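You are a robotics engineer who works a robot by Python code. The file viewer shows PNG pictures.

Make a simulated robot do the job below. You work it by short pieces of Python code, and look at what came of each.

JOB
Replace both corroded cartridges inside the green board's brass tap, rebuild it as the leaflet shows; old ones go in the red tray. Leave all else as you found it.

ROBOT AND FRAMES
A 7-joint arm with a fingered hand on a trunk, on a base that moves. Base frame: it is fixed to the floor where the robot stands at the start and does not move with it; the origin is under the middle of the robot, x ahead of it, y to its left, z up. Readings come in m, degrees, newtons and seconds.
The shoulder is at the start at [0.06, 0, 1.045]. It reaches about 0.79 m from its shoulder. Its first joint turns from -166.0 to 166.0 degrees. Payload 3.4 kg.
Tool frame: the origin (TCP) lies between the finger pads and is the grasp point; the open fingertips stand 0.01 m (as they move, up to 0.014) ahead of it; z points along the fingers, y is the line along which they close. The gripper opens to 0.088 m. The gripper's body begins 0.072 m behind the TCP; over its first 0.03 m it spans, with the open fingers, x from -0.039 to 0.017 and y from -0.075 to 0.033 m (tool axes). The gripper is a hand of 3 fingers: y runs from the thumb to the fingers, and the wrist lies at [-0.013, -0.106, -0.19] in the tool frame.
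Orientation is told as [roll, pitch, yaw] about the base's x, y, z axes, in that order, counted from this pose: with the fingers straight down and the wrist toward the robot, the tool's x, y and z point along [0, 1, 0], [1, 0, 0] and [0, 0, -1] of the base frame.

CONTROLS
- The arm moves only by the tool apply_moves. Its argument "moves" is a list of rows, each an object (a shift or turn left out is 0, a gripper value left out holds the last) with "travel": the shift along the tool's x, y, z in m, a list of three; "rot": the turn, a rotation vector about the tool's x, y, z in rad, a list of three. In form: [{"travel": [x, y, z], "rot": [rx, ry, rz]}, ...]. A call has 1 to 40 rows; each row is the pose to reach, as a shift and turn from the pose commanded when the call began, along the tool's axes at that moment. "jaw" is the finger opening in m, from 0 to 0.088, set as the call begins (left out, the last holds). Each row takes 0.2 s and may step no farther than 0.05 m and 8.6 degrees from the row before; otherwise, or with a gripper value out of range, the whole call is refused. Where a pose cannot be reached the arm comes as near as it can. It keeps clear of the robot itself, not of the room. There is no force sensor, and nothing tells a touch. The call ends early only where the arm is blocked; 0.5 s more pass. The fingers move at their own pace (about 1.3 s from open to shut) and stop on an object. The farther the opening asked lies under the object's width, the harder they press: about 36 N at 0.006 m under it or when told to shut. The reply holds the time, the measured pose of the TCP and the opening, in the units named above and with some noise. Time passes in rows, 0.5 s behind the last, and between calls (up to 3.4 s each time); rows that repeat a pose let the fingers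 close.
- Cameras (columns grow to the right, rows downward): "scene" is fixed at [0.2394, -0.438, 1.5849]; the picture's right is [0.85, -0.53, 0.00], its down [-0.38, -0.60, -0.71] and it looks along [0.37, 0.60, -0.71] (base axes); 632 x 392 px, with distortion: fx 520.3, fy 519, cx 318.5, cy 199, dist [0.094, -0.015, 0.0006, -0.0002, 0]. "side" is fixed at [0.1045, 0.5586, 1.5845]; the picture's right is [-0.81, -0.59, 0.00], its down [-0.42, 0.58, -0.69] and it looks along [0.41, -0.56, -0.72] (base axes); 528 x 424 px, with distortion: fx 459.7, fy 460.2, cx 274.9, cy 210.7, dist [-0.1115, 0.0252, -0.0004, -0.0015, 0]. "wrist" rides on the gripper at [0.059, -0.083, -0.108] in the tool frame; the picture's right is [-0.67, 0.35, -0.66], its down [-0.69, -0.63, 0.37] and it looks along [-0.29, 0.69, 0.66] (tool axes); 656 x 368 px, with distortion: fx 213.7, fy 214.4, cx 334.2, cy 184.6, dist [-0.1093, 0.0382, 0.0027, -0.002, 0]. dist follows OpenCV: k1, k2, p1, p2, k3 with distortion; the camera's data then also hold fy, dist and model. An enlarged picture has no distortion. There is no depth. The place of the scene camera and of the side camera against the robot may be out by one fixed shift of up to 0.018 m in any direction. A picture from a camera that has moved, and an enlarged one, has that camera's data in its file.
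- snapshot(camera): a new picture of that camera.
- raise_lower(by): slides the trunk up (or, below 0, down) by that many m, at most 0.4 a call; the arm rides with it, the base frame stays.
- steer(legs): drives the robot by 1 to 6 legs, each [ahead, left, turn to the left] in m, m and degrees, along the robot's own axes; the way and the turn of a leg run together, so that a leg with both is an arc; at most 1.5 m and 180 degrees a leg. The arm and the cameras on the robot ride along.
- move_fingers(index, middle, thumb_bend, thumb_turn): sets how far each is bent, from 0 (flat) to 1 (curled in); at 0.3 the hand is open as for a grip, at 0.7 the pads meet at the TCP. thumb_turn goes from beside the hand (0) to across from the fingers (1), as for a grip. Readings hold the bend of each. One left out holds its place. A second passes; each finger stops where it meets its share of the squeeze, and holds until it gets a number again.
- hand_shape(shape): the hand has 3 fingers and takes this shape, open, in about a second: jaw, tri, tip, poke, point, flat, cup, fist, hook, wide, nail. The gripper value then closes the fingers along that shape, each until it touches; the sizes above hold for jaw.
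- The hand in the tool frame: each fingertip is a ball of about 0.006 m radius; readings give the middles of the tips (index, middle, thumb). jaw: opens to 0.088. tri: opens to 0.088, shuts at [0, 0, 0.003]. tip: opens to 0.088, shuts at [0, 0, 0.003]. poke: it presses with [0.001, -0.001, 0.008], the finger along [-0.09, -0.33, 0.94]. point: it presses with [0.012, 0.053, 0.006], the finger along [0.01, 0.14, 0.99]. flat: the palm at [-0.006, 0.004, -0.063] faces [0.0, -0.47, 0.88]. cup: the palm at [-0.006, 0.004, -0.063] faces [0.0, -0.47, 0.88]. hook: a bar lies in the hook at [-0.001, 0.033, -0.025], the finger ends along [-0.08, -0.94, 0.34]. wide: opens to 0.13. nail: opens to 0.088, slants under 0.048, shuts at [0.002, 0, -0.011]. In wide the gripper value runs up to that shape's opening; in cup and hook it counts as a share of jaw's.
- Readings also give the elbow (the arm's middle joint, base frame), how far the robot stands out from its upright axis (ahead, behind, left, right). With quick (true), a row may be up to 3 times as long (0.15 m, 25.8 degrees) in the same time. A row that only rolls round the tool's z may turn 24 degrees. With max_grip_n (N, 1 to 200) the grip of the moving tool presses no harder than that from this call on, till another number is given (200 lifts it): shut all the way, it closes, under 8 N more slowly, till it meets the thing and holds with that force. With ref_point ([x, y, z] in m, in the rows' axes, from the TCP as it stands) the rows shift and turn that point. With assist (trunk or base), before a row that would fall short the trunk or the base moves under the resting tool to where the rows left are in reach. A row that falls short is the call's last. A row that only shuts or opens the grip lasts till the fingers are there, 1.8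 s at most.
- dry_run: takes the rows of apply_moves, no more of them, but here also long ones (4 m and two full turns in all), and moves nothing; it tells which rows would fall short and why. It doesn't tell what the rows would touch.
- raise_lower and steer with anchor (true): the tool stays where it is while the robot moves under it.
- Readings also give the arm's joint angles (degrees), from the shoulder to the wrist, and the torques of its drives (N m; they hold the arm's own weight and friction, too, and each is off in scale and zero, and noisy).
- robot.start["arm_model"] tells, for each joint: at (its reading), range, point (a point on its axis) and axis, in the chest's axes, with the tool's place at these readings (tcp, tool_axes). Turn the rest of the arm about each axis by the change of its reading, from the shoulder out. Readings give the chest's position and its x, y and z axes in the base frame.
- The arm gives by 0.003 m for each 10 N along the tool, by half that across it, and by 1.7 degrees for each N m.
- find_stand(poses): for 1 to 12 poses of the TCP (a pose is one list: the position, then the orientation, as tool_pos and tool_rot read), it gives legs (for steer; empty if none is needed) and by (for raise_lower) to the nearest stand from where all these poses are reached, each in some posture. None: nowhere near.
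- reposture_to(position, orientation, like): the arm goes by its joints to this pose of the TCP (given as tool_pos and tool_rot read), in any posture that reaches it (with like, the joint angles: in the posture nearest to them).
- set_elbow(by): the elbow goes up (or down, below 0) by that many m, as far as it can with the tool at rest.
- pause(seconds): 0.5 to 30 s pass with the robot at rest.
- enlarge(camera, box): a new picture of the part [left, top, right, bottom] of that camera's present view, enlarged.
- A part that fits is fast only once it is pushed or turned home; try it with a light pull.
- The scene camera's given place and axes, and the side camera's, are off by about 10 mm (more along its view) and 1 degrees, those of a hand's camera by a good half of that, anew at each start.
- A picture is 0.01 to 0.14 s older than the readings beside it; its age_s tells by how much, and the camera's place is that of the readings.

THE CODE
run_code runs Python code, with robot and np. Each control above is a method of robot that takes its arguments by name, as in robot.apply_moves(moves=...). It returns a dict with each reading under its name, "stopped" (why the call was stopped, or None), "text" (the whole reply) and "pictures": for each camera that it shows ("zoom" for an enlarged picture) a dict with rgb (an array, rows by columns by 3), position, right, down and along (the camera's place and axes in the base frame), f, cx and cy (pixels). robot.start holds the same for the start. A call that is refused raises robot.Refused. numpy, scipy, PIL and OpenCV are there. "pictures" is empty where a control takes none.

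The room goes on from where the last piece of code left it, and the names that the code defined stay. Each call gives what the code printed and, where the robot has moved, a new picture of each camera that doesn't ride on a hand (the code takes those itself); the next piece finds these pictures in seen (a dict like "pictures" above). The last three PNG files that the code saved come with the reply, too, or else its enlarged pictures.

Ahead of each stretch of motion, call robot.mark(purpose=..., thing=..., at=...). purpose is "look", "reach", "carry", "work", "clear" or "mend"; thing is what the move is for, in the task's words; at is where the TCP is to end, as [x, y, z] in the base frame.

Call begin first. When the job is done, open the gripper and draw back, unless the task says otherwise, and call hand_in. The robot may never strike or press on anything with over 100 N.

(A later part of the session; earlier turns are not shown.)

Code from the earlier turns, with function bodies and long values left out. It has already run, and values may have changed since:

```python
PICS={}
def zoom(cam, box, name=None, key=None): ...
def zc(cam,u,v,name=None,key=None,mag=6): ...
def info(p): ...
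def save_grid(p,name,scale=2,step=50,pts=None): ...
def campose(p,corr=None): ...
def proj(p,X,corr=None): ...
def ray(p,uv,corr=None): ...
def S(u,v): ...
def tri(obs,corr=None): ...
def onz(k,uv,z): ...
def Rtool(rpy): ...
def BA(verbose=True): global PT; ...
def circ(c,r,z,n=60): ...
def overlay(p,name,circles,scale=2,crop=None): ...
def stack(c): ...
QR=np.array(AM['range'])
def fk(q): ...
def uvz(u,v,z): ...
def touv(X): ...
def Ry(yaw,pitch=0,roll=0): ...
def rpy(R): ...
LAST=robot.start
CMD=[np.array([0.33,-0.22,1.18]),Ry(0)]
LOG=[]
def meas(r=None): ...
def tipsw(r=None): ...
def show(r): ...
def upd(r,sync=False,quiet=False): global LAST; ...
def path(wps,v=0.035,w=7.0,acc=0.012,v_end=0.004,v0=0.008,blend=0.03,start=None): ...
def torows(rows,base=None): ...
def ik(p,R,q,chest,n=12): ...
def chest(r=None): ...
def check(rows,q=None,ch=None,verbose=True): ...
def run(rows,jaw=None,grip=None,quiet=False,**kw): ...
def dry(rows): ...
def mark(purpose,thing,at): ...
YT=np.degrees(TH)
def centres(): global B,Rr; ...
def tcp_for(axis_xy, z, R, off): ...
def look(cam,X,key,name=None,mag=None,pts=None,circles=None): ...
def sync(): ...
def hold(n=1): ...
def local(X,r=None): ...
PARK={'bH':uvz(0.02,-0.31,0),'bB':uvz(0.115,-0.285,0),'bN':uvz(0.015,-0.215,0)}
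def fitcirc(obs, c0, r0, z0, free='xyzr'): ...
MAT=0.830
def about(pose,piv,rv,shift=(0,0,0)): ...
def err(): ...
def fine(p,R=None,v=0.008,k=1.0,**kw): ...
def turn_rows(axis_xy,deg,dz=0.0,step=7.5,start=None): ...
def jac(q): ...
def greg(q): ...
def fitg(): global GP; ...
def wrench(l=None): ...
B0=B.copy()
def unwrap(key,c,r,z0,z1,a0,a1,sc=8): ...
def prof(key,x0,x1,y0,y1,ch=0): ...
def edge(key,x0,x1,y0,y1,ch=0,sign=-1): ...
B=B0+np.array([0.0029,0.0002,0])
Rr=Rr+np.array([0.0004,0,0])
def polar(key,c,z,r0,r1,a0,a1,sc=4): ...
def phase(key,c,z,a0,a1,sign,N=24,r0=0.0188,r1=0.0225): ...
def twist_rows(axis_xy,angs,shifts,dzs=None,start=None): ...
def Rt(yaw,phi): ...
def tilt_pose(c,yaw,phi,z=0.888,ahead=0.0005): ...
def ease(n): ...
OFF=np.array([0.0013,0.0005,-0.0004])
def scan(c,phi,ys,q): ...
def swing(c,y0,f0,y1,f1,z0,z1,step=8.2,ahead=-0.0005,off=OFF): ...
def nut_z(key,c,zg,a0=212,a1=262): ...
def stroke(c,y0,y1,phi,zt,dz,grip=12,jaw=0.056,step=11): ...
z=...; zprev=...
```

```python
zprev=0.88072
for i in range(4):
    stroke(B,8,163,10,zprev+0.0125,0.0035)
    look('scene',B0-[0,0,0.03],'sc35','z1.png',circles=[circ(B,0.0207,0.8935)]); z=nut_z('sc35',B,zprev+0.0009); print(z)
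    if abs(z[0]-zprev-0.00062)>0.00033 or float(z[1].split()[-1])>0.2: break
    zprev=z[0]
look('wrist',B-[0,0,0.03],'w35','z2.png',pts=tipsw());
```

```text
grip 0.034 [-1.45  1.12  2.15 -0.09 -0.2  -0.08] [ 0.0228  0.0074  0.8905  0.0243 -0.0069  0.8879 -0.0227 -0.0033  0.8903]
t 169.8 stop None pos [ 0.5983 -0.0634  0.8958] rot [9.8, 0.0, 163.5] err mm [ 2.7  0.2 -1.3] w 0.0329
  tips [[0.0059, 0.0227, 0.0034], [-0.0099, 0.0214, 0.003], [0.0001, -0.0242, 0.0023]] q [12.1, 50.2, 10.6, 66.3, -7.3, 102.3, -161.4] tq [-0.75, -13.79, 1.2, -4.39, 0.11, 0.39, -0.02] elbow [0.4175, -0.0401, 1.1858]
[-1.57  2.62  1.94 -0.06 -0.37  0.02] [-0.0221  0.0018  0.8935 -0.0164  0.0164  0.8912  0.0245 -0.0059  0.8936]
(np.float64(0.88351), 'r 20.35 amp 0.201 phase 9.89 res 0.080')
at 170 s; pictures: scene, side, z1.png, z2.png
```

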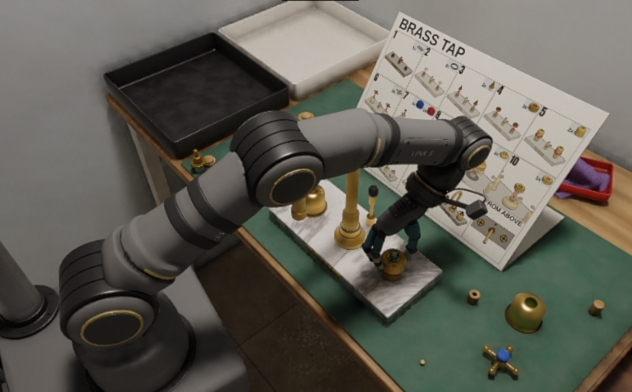

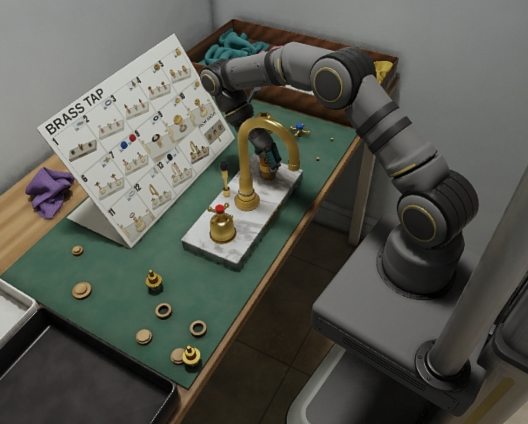

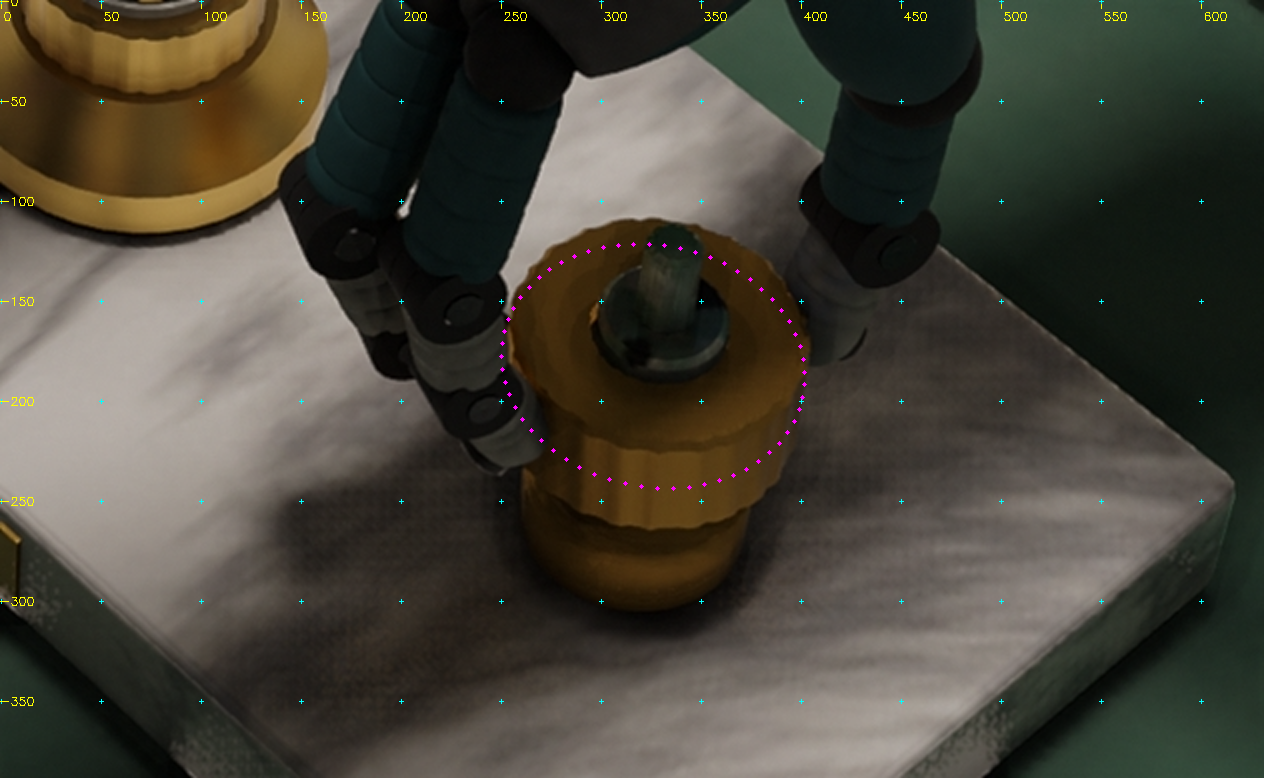

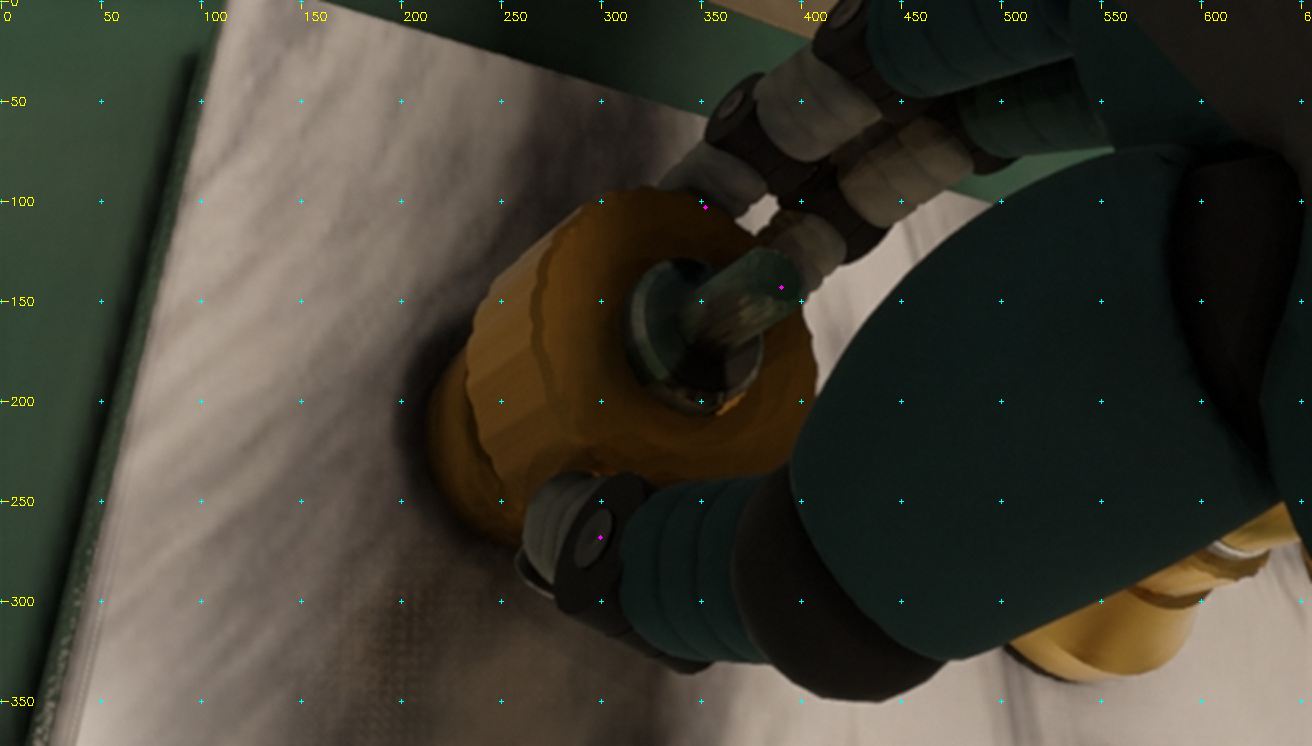

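```python
pn,Rn=tilt_pose(PARK['bN'],35,10,MAT+0.0135,-0.0005)
mark('carry','blue side nut',pn)
up=CMD[0]+[0,0,0.042]
r1=path([(up,CMD[1])],v=0.015,acc=0.005,v0=0.004,v_end=0.012)
r2=path([(up+[0,0,0.02],CMD[1]),(pn+[0,0,0.075]-OFF,Rn),(pn+[0,0,0.008]-OFF,Rn)],v=0.03,w=8,start=r1[-1],v0=0.015,blend=0.02)
rows=r1+r2; check(rows); print([np.round(np.r_[touv(p),rpy(R)[2]],3) for p,R in rows])
run(rows)
look('side',meas()[0],'si36','z1.png',circles=[circ(PARK['bN'],0.0207,meas()[0][2]-0.0123)]); look('side',B-[0,0,0.03],'si36b','z2.png'); look('scene',B-[0,0,0.03],'sc36','z3.png');
```

```text
rows 25 clear {'spout': (0.026, 0, 14), 'leaf': (0.101, 0, 8), 'knob': (0.057, 0, 5)} ikerr 0.0002 q [  36.   42.   -2.   90.   49.   56. -100.] elbow [ 0.3607 -0.1168  1.2172]
[array([  0.003,  -0.1  ,   0.903, 163.   ]), array([  0.003,  -0.1  ,   0.913, 163.   ]), array([  0.003,  -0.1  ,   0.927, 163.   ]), array([  0.003,  -0.1  ,   0.939, 163.   ]), array([  0.003,  -0.102,   0.956, 160.996]), array([  0.004,  -0.109,   0.956, 153.457]), array([  0.005,  -0.116,   0.954, 145.782]), array([  0.005,  -0.122,   0.951, 138.108]), array([  0.006,  -0.129,   0.949, 130.433]), array([  0.006,  -0.136,   0.946, 122.758]), array([  0.007,  -0.143,   0.944, 115.084]), array([  0.008,  -0.15 ,   0.942, 107.409]), array([ 0.008, -0.157,  0.939, 99.734]), array([ 0.009, -0.164,  0.937, 92.059]), array([ 0.009, -0.171,  0.934, 84.385]), array([ 0.01 , -0.177,  0.932, 76.71 ]), array([ 0.011, -0.184,  0.93 , 69.035]), array([ 0.011, -0.191,  0.927, 61.36 ]), array([ 0.012, -0.198,  0.925, 53.686]), array([ 0.013, -0.205,  0.922, 46.011]), array([ 0.013, -0.212,  0.918, 38.336]), array([ 0.013, -0.215,  0.893, 35.   ]), array([ 0.013, -0.215,  0.873, 35.   ]), array([ 0.013, -0.215,  0.859, 35.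   ]), array([ 0.013, -0.215,  0.852, 35.   ])]
t 175.2 stop None pos [ 0.6244 -0.1766  0.8521] rot [10.1, 0.0, 35.5] err mm [ 1.7 -1.   0.2] w 0.0317
  tips [[0.0051, 0.0227, 0.0025], [-0.0092, 0.022, 0.0025], [0.001, -0.0238, 0.0026]] q [36.4, 42.4, -0.9, 88.7, 48.3, 56.7, -99.5] tq [0.42, -12.03, 0.41, -4.17, 0.43, 0.19, 0.01] elbow [0.3608, -0.1211, 1.2166]
at 175 s; pictures: scene, side, z1.png, z2.png, z3.png
```

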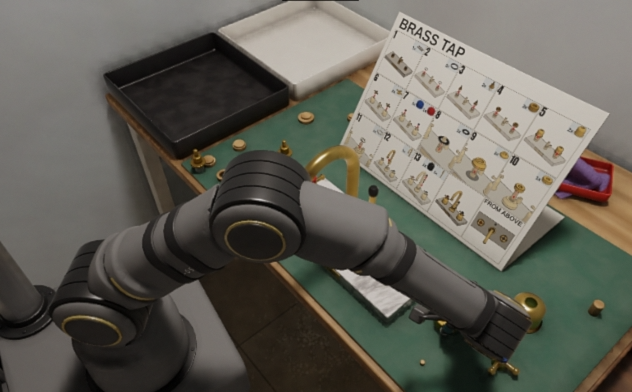

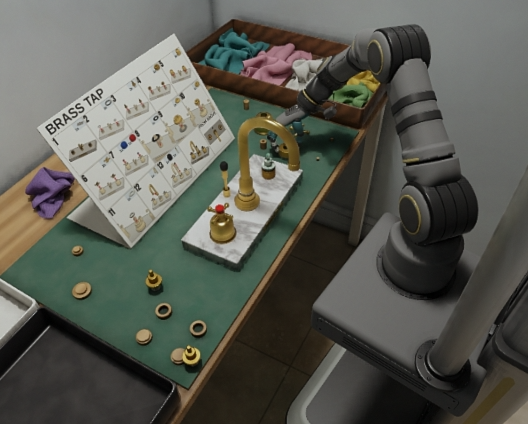

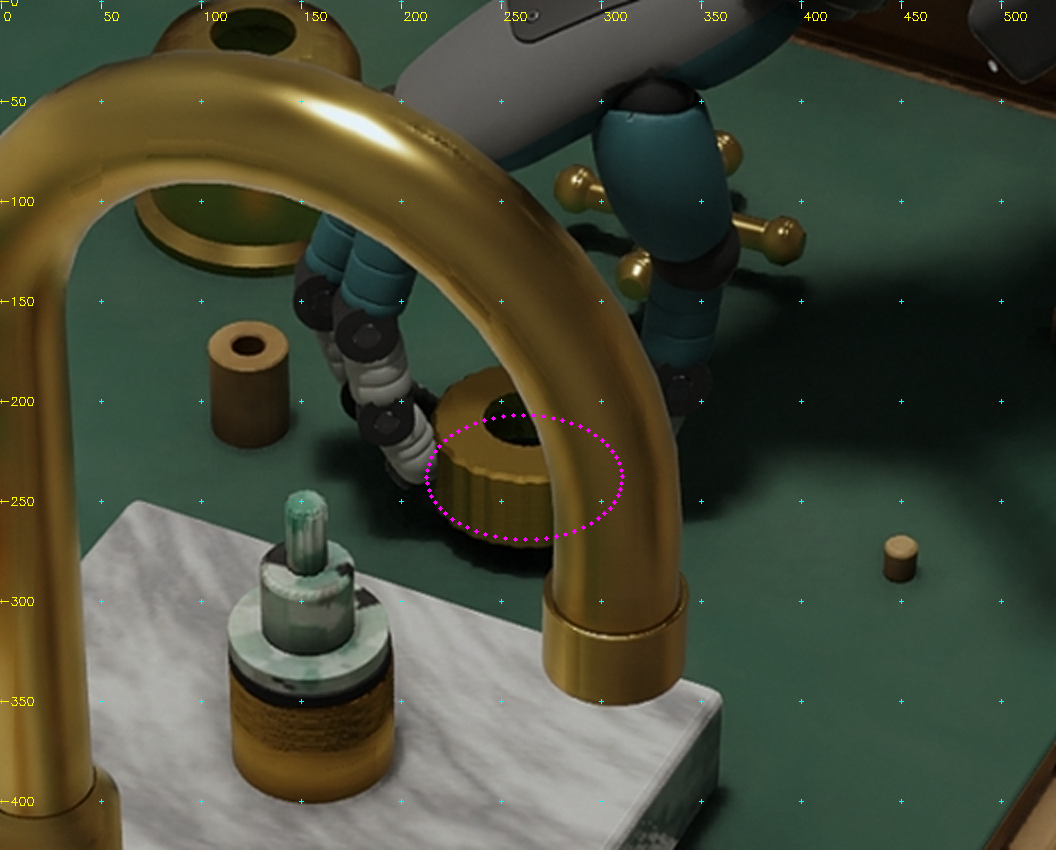

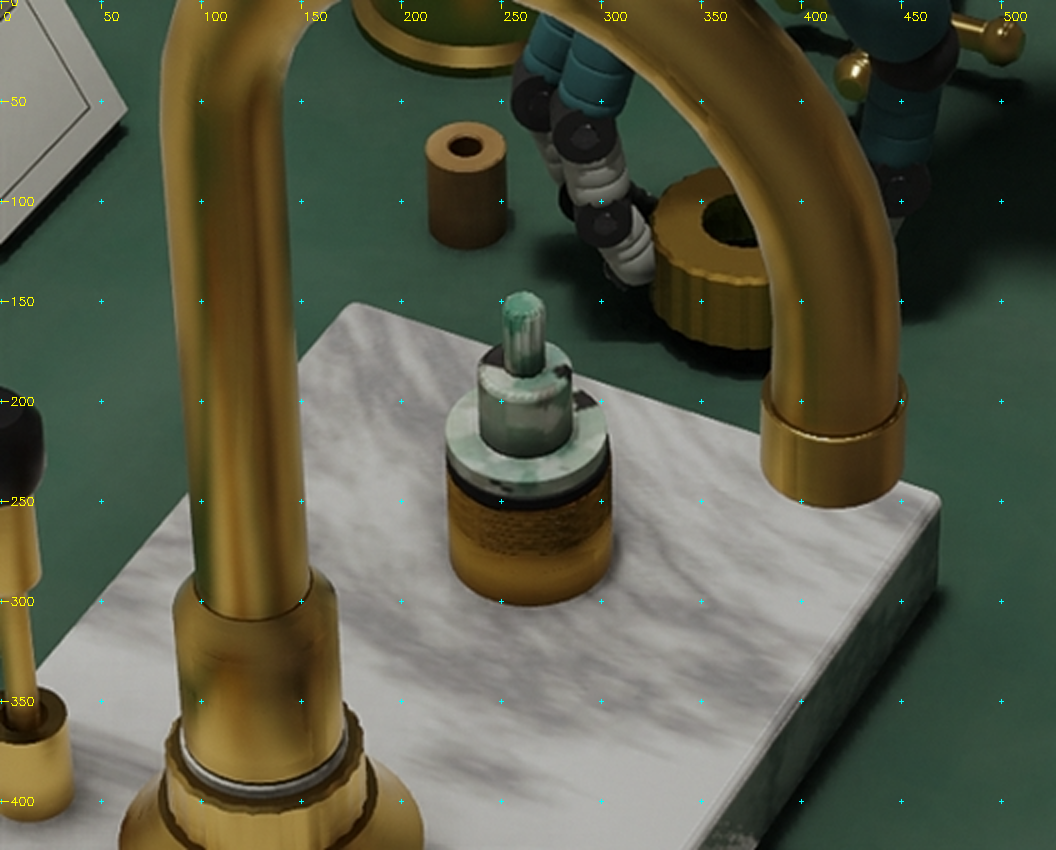

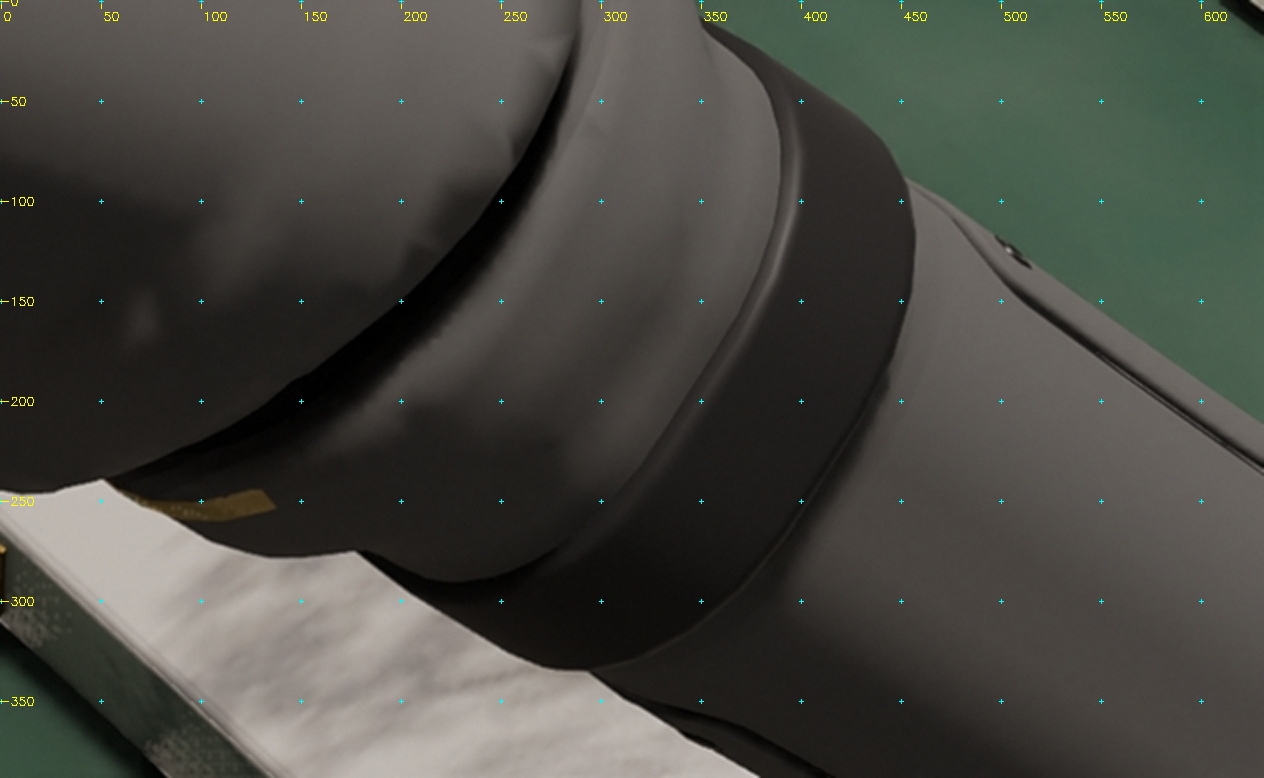

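```python
run(path([(CMD[0]-[0,0,0.008],CMD[1])],v=0.004,v0=0.004,v_end=0.002)); print(wrench())
mark('clear','blue side nut',CMD[0]+[0,0,0.06])
run(hold(),jaw=0.056)
qr=np.array([-25,15,0,115,-30,40,10.])
for phi in (-10,-20,-45,-55):
    a=scan(Rr,phi,np.arange(-60,-220,-5),qr)[::-1]+scan(Rr,phi,np.arange(-55,90,5),qr)
    ok=[x for x in a if x[1]>0.012 and x[2]>0.02 and x[3]<0.001 and np.all(x[4]>QR[:,0]+4) and np.all(x[4]<QR[:,1]-4)]
    print('red',phi,len(ok)); 
    for x in ok[::4]+ok[-1:]: print('   ',x)
print('stem',onz('si36b',S(524,301),0.9203),onz('si9',S(526,302),0.9203)-B0)
print(fitcirc([('si36b',[(445,432),(609,432),(527,483)])],B,0.0155,0.889,'zr'))
```

```text
t 176.2 stop None pos [ 0.6254 -0.1758  0.8428] rot [10.1, 0.0, 35.5] err mm [ 2.7 -0.2 -1.1] w 0.0317
  tips [[0.0051, 0.0227, 0.0025], [-0.0092, 0.022, 0.0025], [0.001, -0.0238, 0.0026]] q [36.5, 43.3, -0.6, 88.8, 48.7, 55.9, -100.2] tq [0.35, -12.06, 0.37, -4.26, 0.41, 0.17, 0.0] elbow [0.3634, -0.1205, 1.2106]
[-0.2  -0.02  0.74  0.04 -0.04 -0.01]
t 177.6 stop None pos [ 0.6252 -0.1758  0.8423] rot [10.1, 0.0, 35.5] err mm [ 2.5 -0.2 -1.6] w 0.0584
  tips [[0.0049, 0.0348, 0.0044], [-0.0088, 0.0339, 0.0026], [0.0006, -0.0354, 0.0036]] q [36.5, 43.4, -0.6, 88.8, 48.7, 55.8, -100.3] tq [0.2, -11.98, 0.18, -4.27, 0.31, 0.2, 0.03] elbow [0.3634, -0.1205, 1.2106]
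red -10 39
    (np.int64(-165), 0.039, 0.1, np.float64(0.0), array([-33,  48, -25,  75,  23, 100, 167]))
    (np.int64(-145), 0.049, 0.084, np.float64(0.0), array([-36,  48, -24,  74,  13,  99, 153]))
    (np.int64(-125), 0.038, 0.081, np.float64(0.0), array([-40,  46, -22,  77,   2,  95, 141]))
    (np.int64(-105), 0.032, 0.092, np.float64(0.0), array([-44,  42, -21,  83,  -8,  88, 129]))
    (np.int64(-85), 0.032, 0.115, np.float64(0.0), array([-48,  37, -20,  92, -18,  78, 119]))
    (np.int64(-65), 0.036, 0.147, np.float64(0.0), array([-51,  31, -18, 102, -28,  67, 110]))
    (np.int64(-45), 0.044, 0.138, np.float64(0.0), array([-52,  24, -17, 112, -39,  55, 103]))
    (np.int64(-25), 0.056, 0.131, np.float64(0.0), array([-52,  17, -18, 121, -50,  42,  96]))
    (np.int64(-5), 0.063, 0.128, np.float64(0.0), array([-51,  12, -19, 129, -63,  28,  88]))
    (np.int64(15), 0.037, 0.128, np.float64(0.0), array([-48,   8, -22, 134, -75,  13,  80]))
    (np.int64(25), 0.019, 0.13, np.float64(0.0), array([-46,   7, -23, 135, -81,   4,  75]))
red -20 42
    (np.int64(-165), 0.017, 0.09, np.float64(0.0), array([-29,  48, -25,  76,  28, 101, 159]))
    (np.int64(-145), 0.04, 0.069, np.float64(0.0), array([-32,  51, -23,  71,  18, 104, 146]))
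    (np.int64(-125), 0.031, 0.062, np.float64(0.0), array([-36,  51, -22,  70,   7, 102, 133]))
    (np.int64(-105), 0.028, 0.069, np.float64(0.0), array([-40,  48, -20,  74,  -4,  96, 120]))
    (np.int64(-85), 0.032, 0.092, np.float64(0.0), array([-44,  43, -19,  82, -14,  88, 110]))
    (np.int64(-65), 0.037, 0.126, np.float64(0.0), array([-48,  37, -18,  92, -24,  77, 101]))
    (np.int64(-45), 0.047, 0.135, np.float64(0.0), array([-51,  31, -17, 103, -35,  65,  94]))
    (np.int64(-25), 0.059, 0.129, np.float64(0.0), array([-53,  23, -17, 114, -46,  52,  88]))
    (np.int64(-5), 0.071, 0.127, np.float64(0.0), array([-54,  17, -19, 124, -60,  38,  84]))
    (np.int64(15), 0.07, 0.128, np.float64(0.0), array([-53,  11, -21, 132, -78,  23,  82]))
    (np.int64(35), 0.03, 0.133, np.float64(0.0001), array([ -49,    7,  -24,  137, -116,    8,   98]))
    (np.int64(40), 0.02, 0.135, np.float64(0.0001), array([ -38,    6,  -15,  138, -140,    6,  116]))
red -45 24
    (np.int64(-75), 0.036, 0.056, np.float64(0.0), array([-38,  60, -15,  59, -18, 109,  86]))
    (np.int64(-55), 0.047, 0.104, np.float64(0.0), array([-45,  53, -15,  73, -28,  95,  79]))
    (np.int64(-35), 0.06, 0.122, np.float64(0.0), array([-51,  44, -14,  88, -38,  81,  75]))
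    (np.int64(-15), 0.073, 0.123, np.float64(0.0), array([-56,  36, -14, 103, -51,  67,  74]))
    (np.int64(5), 0.077, 0.124, np.float64(0.0), array([-59,  27, -16, 119, -67,  54,  77]))
    (np.int64(25), 0.077, 0.13, np.float64(0.0), array([-61,  19, -19, 132, -92,  42,  84]))
    (np.int64(40), 0.069, 0.136, np.float64(0.0), array([ -60,   13,  -21,  141, -118,   35,   95]))
red -55 21
    (np.int64(-60), 0.045, 0.077, np.float64(0.0), array([-42,  64, -14,  57, -27, 109,  73]))
    (np.int64(-40), 0.058, 0.116, np.float64(0.0), array([-49,  54, -14,  75, -37,  94,  69]))
    (np.int64(-20), 0.072, 0.119, np.float64(0.0), array([-55,  45, -14,  93, -48,  79,  69]))
    (np.int64(0), 0.077, 0.122, np.float64(0.0), array([-60,  35, -15, 110, -63,  65,  72]))
    (np.int64(20), 0.077, 0.127, np.float64(0.0), array([-65,  27, -17, 126, -84,  53,  80]))
    (np.int64(40), 0.071, 0.136, np.float64(0.0), array([ -65,   19,  -21,  140, -115,   45,   94]))
    (np.int64(40), 0.071, 0.136, np.float64(0.0), array([ -65,   19,  -21,  140, -115,   45,   94]))
stem [ 0.5975 -0.0652  0.9203] [ 0.0004 -0.0004  0.0006]
({'x': 0.5968, 'y': -0.0649, 'z': 0.8894, 'r': 0.0158}, array([ 0.24, -0.26,  0.02]))
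at 178 s; pictures: scene, side
```

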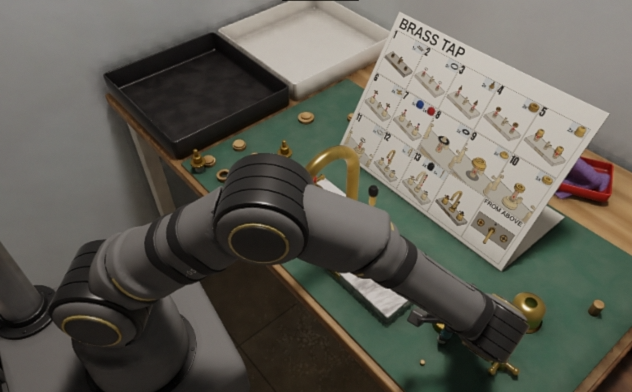

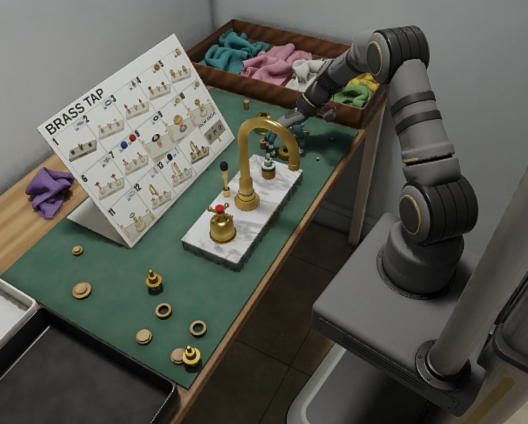

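```python
p=zc('side',370,350,key='si_plat',mag=3); save_grid(p,'z1.png')
p=zc('scene',190,300,key='sc_plat',mag=2.5); save_grid(p,'z2.png')
print(LAST['robot x, y, heading'],LAST['trunk travel left (down, up)'],[l['trunk travel left (down, up)'] for l in LOG[::8]])
```

```text
[0.1377, -0.0024, 0.1] [-0.518, 0.072] [[-0.518, 0.072], [-0.518, 0.072], [-0.518, 0.072], [-0.518, 0.072], [-0.518, 0.072], [-0.518, 0.072], [-0.518, 0.072], [-0.518, 0.072], [-0.518, 0.072], [-0.518, 0.072], [-0.518, 0.072]]
at 178 s; pictures: z1.png, z2.png
```

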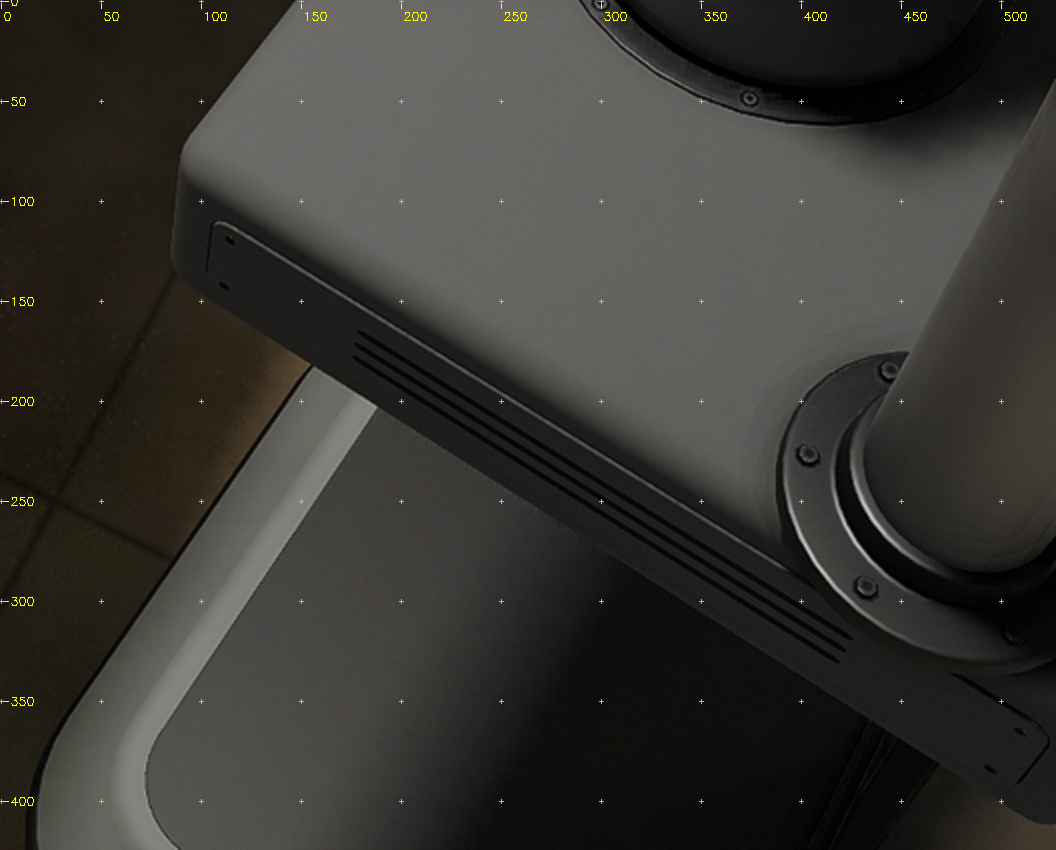

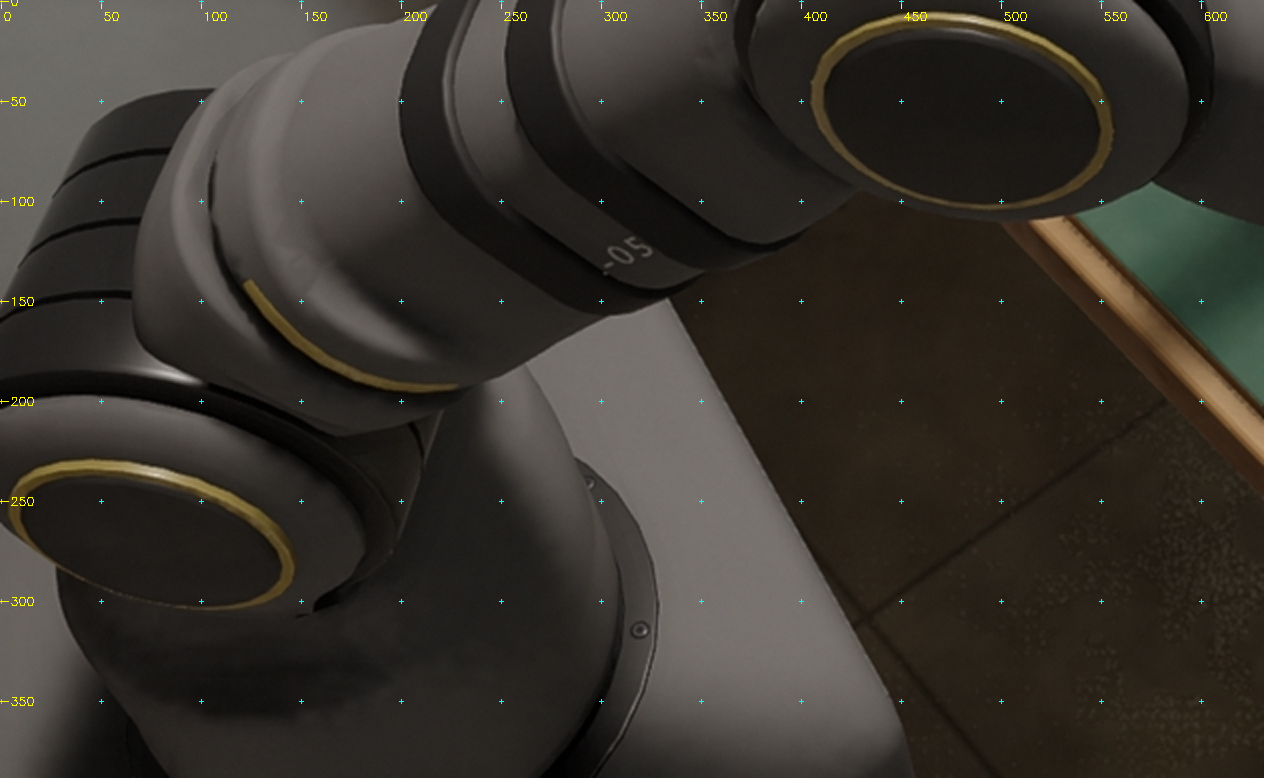

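```python
def ony(k,uv,y):
    o,d=ray(PICS[k],uv); return o+d*(y-o[1])/d[1]
for z in (0.83,0.84,0.85,0.86):
    print(z,'left top',onz('si_plat',S(500,345),z),'front',onz('si_plat',S(240,70),z),onz('sc_plat',S(780,492),z),'right corner',onz('sc_plat',S(900,715),z),'ring',onz('si_plat',S(820,123),z),onz('sc_plat',S(658,610),z))
for y in (0.15,0.16,0.165,0.17): print(y,'top',ony('si_plat',S(500,362),y),'bottom',ony('si_plat',S(500,488),y))
Rg2=Ry(YT+0.7-45); offH=(-0.0015,-0.001)
hov=tcp_for(Rr,0.950,Rg2,offH)
rows=path([(CMD[0]+[0,0,0.07],CMD[1]),(uvz(0.0,-0.14,1.12),Ry(20)),(uvz(0,-0.03,1.15),Ry(0)),(uvz(0,0.09,1.14),Ry(-25)),(hov+[0,0,0.07]-OFF,Rg2),(hov-OFF,Rg2)],v=0.045,blend=0.04); check(rows); dry(rows)
```

```text
0.83 left top [0.2092 0.1557 0.83  ] front [0.3295 0.1173 0.83  ] [0.3224 0.0238 0.83  ] right corner [ 0.3211 -0.0665  0.83  ] ring [0.1614 0.0208 0.83  ] [0.272  0.0059 0.83  ]
0.84 left top [0.2078 0.1612 0.84  ] front [0.3266 0.1233 0.84  ] [0.3212 0.0177 0.84  ] right corner [ 0.3198 -0.0714  0.84  ] ring [0.1607 0.0281 0.84  ] [0.2714 0.0001 0.84  ]
0.85 left top [0.2065 0.1667 0.85  ] front [0.3236 0.1293 0.85  ] [0.32   0.0116 0.85  ] right corner [ 0.3186 -0.0763  0.85  ] ring [0.1599 0.0354 0.85  ] [ 0.2708 -0.0058  0.85  ]
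0.86 left top [0.2051 0.1722 0.86  ] front [0.3206 0.1353 0.86  ] [0.3187 0.0055 0.86  ] right corner [ 0.3174 -0.0812  0.86  ] ring [0.1592 0.0427 0.86  ] [ 0.2703 -0.0116  0.86  ]
0.15 top [0.2091 0.15   0.8101] bottom [0.197  0.15   0.7342]
0.16 top [0.2066 0.16   0.8285] bottom [0.1948 0.16   0.7544]
0.165 top [0.2054 0.165  0.8377] bottom [0.1937 0.165  0.7646]
0.17 top [0.2042 0.17   0.847 ] bottom [0.1927 0.17   0.7747]
rows 21 clear {'spout': (0.046, 16, 1), 'leaf': (0.103, 0, 1), 'knob': (0.053, 20, 1)} ikerr 0.0002 q [ 29.  15.  68. 121. -61.  59. 110.] elbow [ 0.285  -0.0101  1.2936]
dry: every row is in reach
fingertips at the last pose, as now bent (base frame): [[0.596, 0.12, 0.946], [0.588, 0.109, 0.947], [0.537, 0.156, 0.947]]
at 178 s; pictures: scene, side
```

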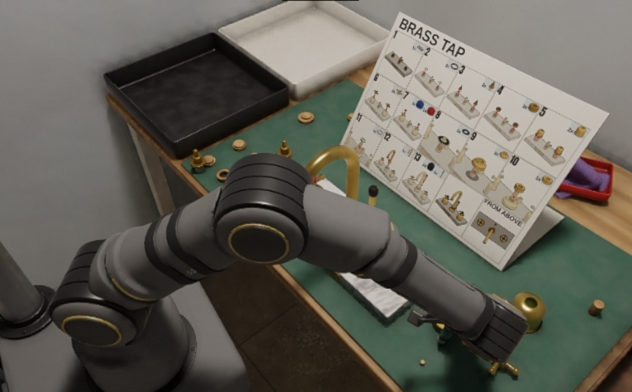

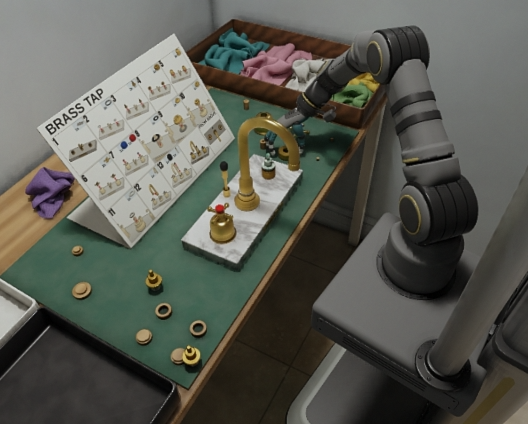

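```python
mark('reach','red handle of the brass tap',tcp_for(Rr,0.92,Rg2,offH))
run(rows,jaw=0.046)
rp=np.array([PT[k] for k in('r+x','r-x','r+y','r-y','rcap')])+[0.0004,0,0]
T3=tipsw()
look('wrist',Rr+[0,0,0.015],'w37','z1.png',pts=np.vstack([T3,rp])); look('scene',Rr+[0,0,0.015],'sc37','z2.png',pts=np.vstack([T3,rp]))
look('scene',PARK['bN']+[0.03,-0.03,0.85],'sc37n','z3.png',mag=4);
```

```text
t 182.4 stop None pos [0.5658 0.1348 0.9502] rot [0.2, -0.2, -35.3] err mm [ 0.6 -1.3 -0.2] w 0.0464
  tips [[0.0051, 0.0292, 0.0042], [-0.0089, 0.0295, 0.0023], [-0.0008, -0.0305, 0.0035]] q [30.2, 14.9, 69.2, 121.5, -61.7, 58.8, 109.3] tq [-0.17, -4.13, 1.14, -4.74, -0.42, 0.15, 0.07] elbow [0.2841, -0.0126, 1.2963]
at 182 s; pictures: scene, side, z1.png, z2.png, z3.png
```

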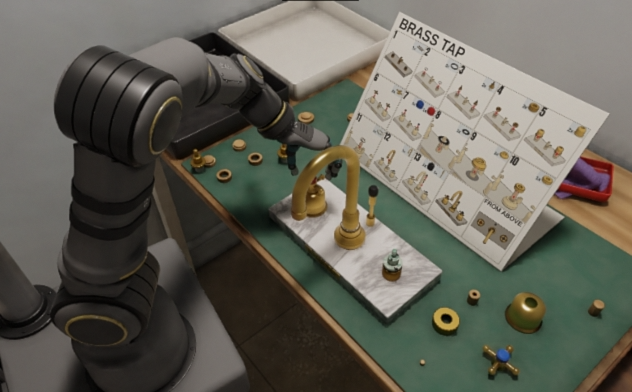

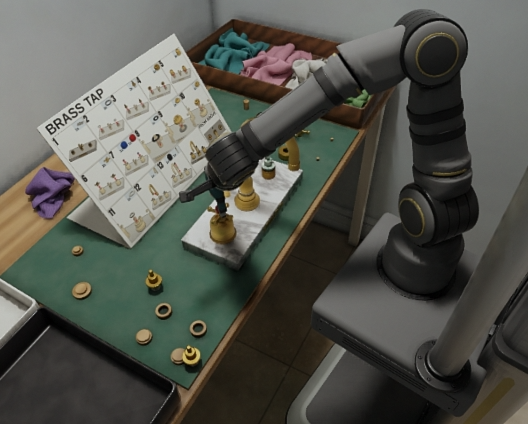

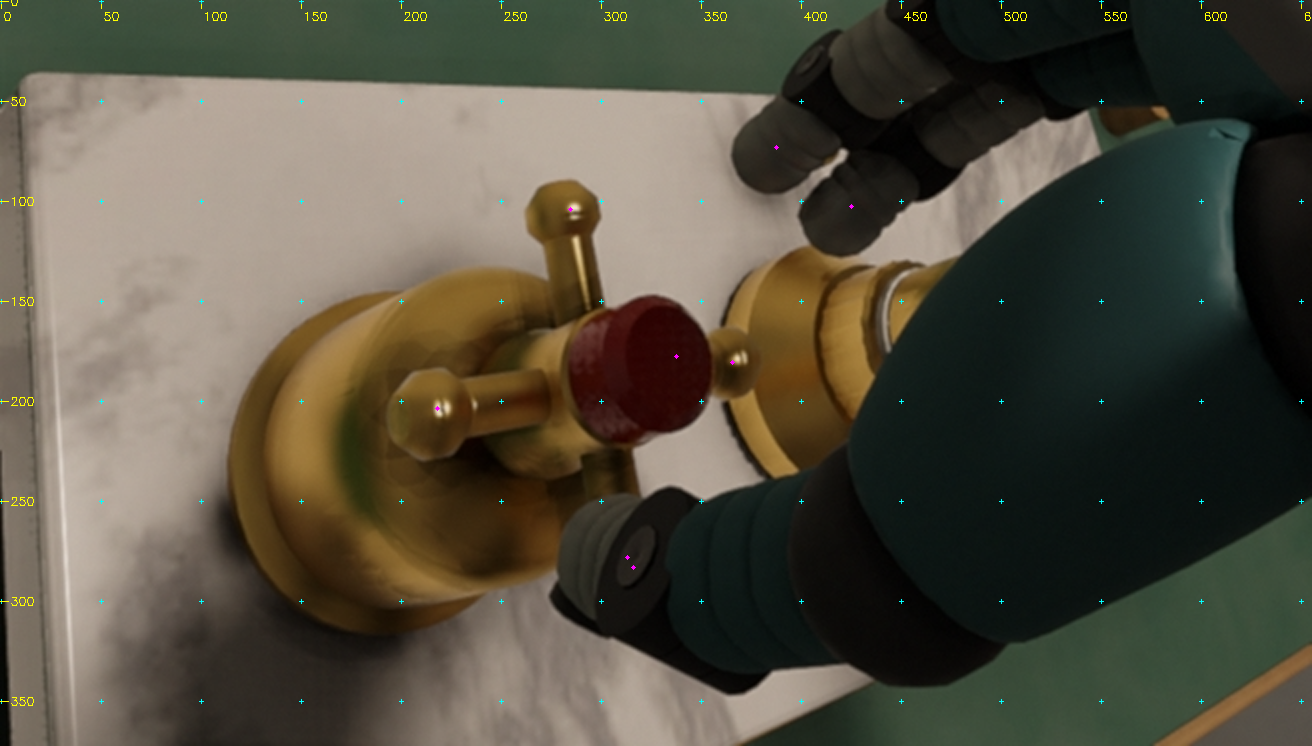

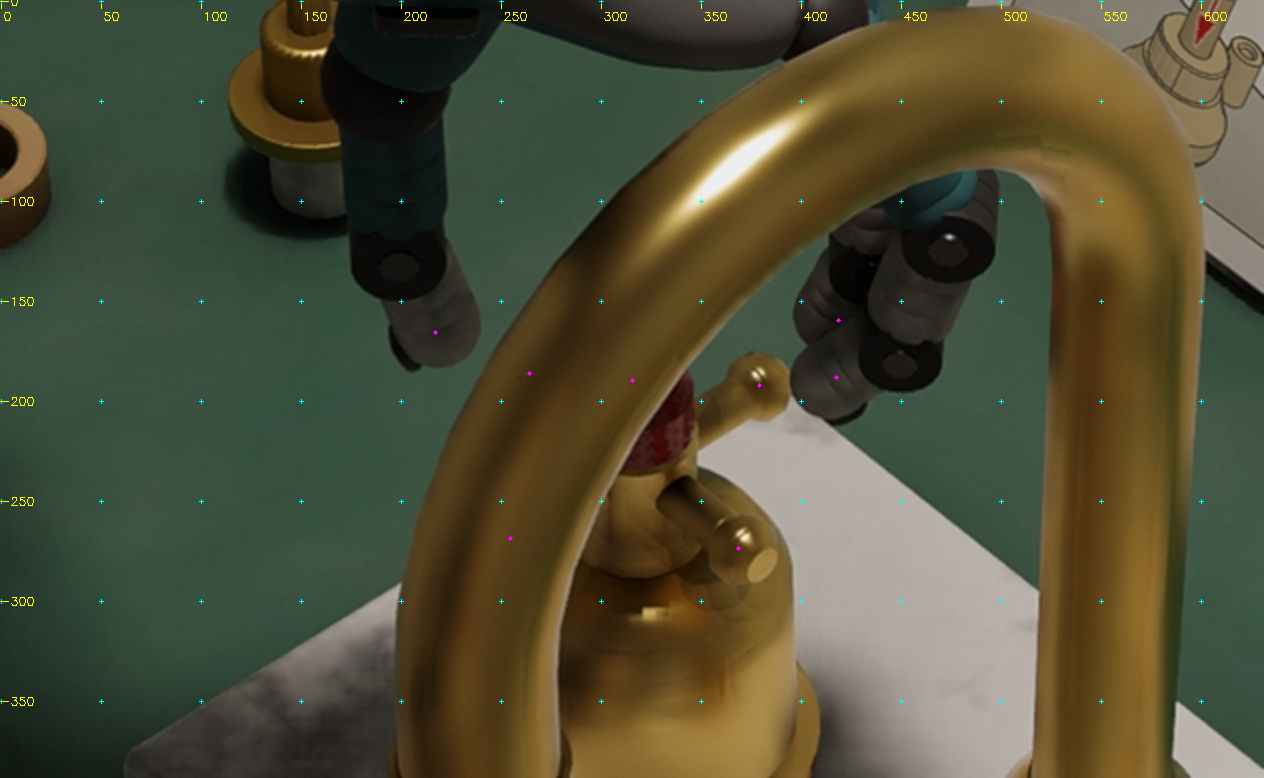

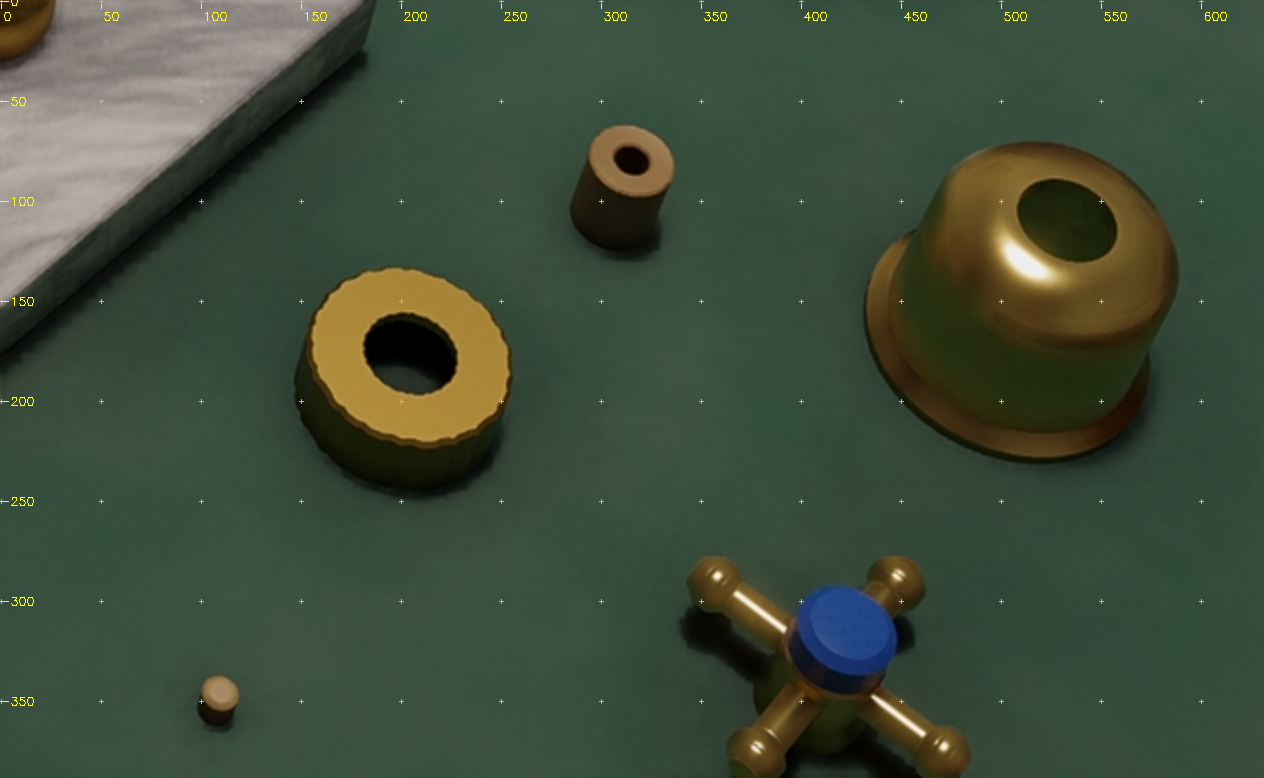

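```python
fine(tcp_for(Rr,0.920,Rg2,offH),v=0.015,k=0.7)
run(hold(),jaw=0.0,grip=22); print(wrench())
mark('work','red handle: pull it off the stem',CMD[0]+[0,0,0.01])
run(path([(CMD[0]+[0,0,0.010],CMD[1])],v=0.003,v0=0.003,v_end=0.003)); print(wrench())
look('wrist',Rr,'w38','z1.png',pts=tipsw()); look('side',Rr,'si38','z2.png'); look('scene',Rr,'sc38','z3.png');
```

```text
t 183.8 stop None pos [0.5663 0.1385 0.9184] rot [0.2, -0.2, -35.3] err mm [ 0.3  0.9 -1.7] w 0.0464
  tips [[0.0051, 0.0292, 0.0042], [-0.0089, 0.0295, 0.0023], [-0.0008, -0.0305, 0.0035]] q [23.8, 21.0, 63.5, 122.6, -69.2, 59.2, 116.5] tq [-0.26, -5.07, 1.58, -4.19, -0.44, 0.21, 0.08] elbow [0.3101, -0.013, 1.2824]
t 185.9 stop None pos [0.5656 0.1366 0.9174] rot [0.2, -0.1, -35.3] err mm [-0.4 -1.  -2.7] w 0.0146
  tips [[0.0074, 0.0116, 0.0027], [-0.0089, 0.0123, 0.0019], [0.0001, -0.0139, 0.0019]] q [23.7, 21.1, 63.4, 122.7, -69.3, 59.2, 116.7] tq [0.29, -8.11, 2.39, -6.89, -1.36, -0.3, 0.16] elbow [0.3099, -0.0156, 1.2838]
[ 2.41  0.71  5.09  0.12  0.11 -0.01]
t 187.2 stop None pos [0.5656 0.1385 0.9298] rot [0.1, -0.2, -35.3] err mm [-0.4  0.9 -0.3] w 0.0138
  tips [[0.0064, 0.0096, 0.0019], [-0.0089, 0.0123, 0.0019], [0.0001, -0.0139, 0.0019]] q [25.2, 19.1, 64.8, 122.0, -66.8, 59.2, 114.2] tq [0.46, -5.75, 1.16, -4.64, -0.53, 0.16, 0.07] elbow [0.3049, -0.0126, 1.2887]
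[ 0.76  0.07 -0.46 -0.23  0.31 -0.32]
at 187 s; pictures: scene, side, z1.png, z2.png, z3.png
```

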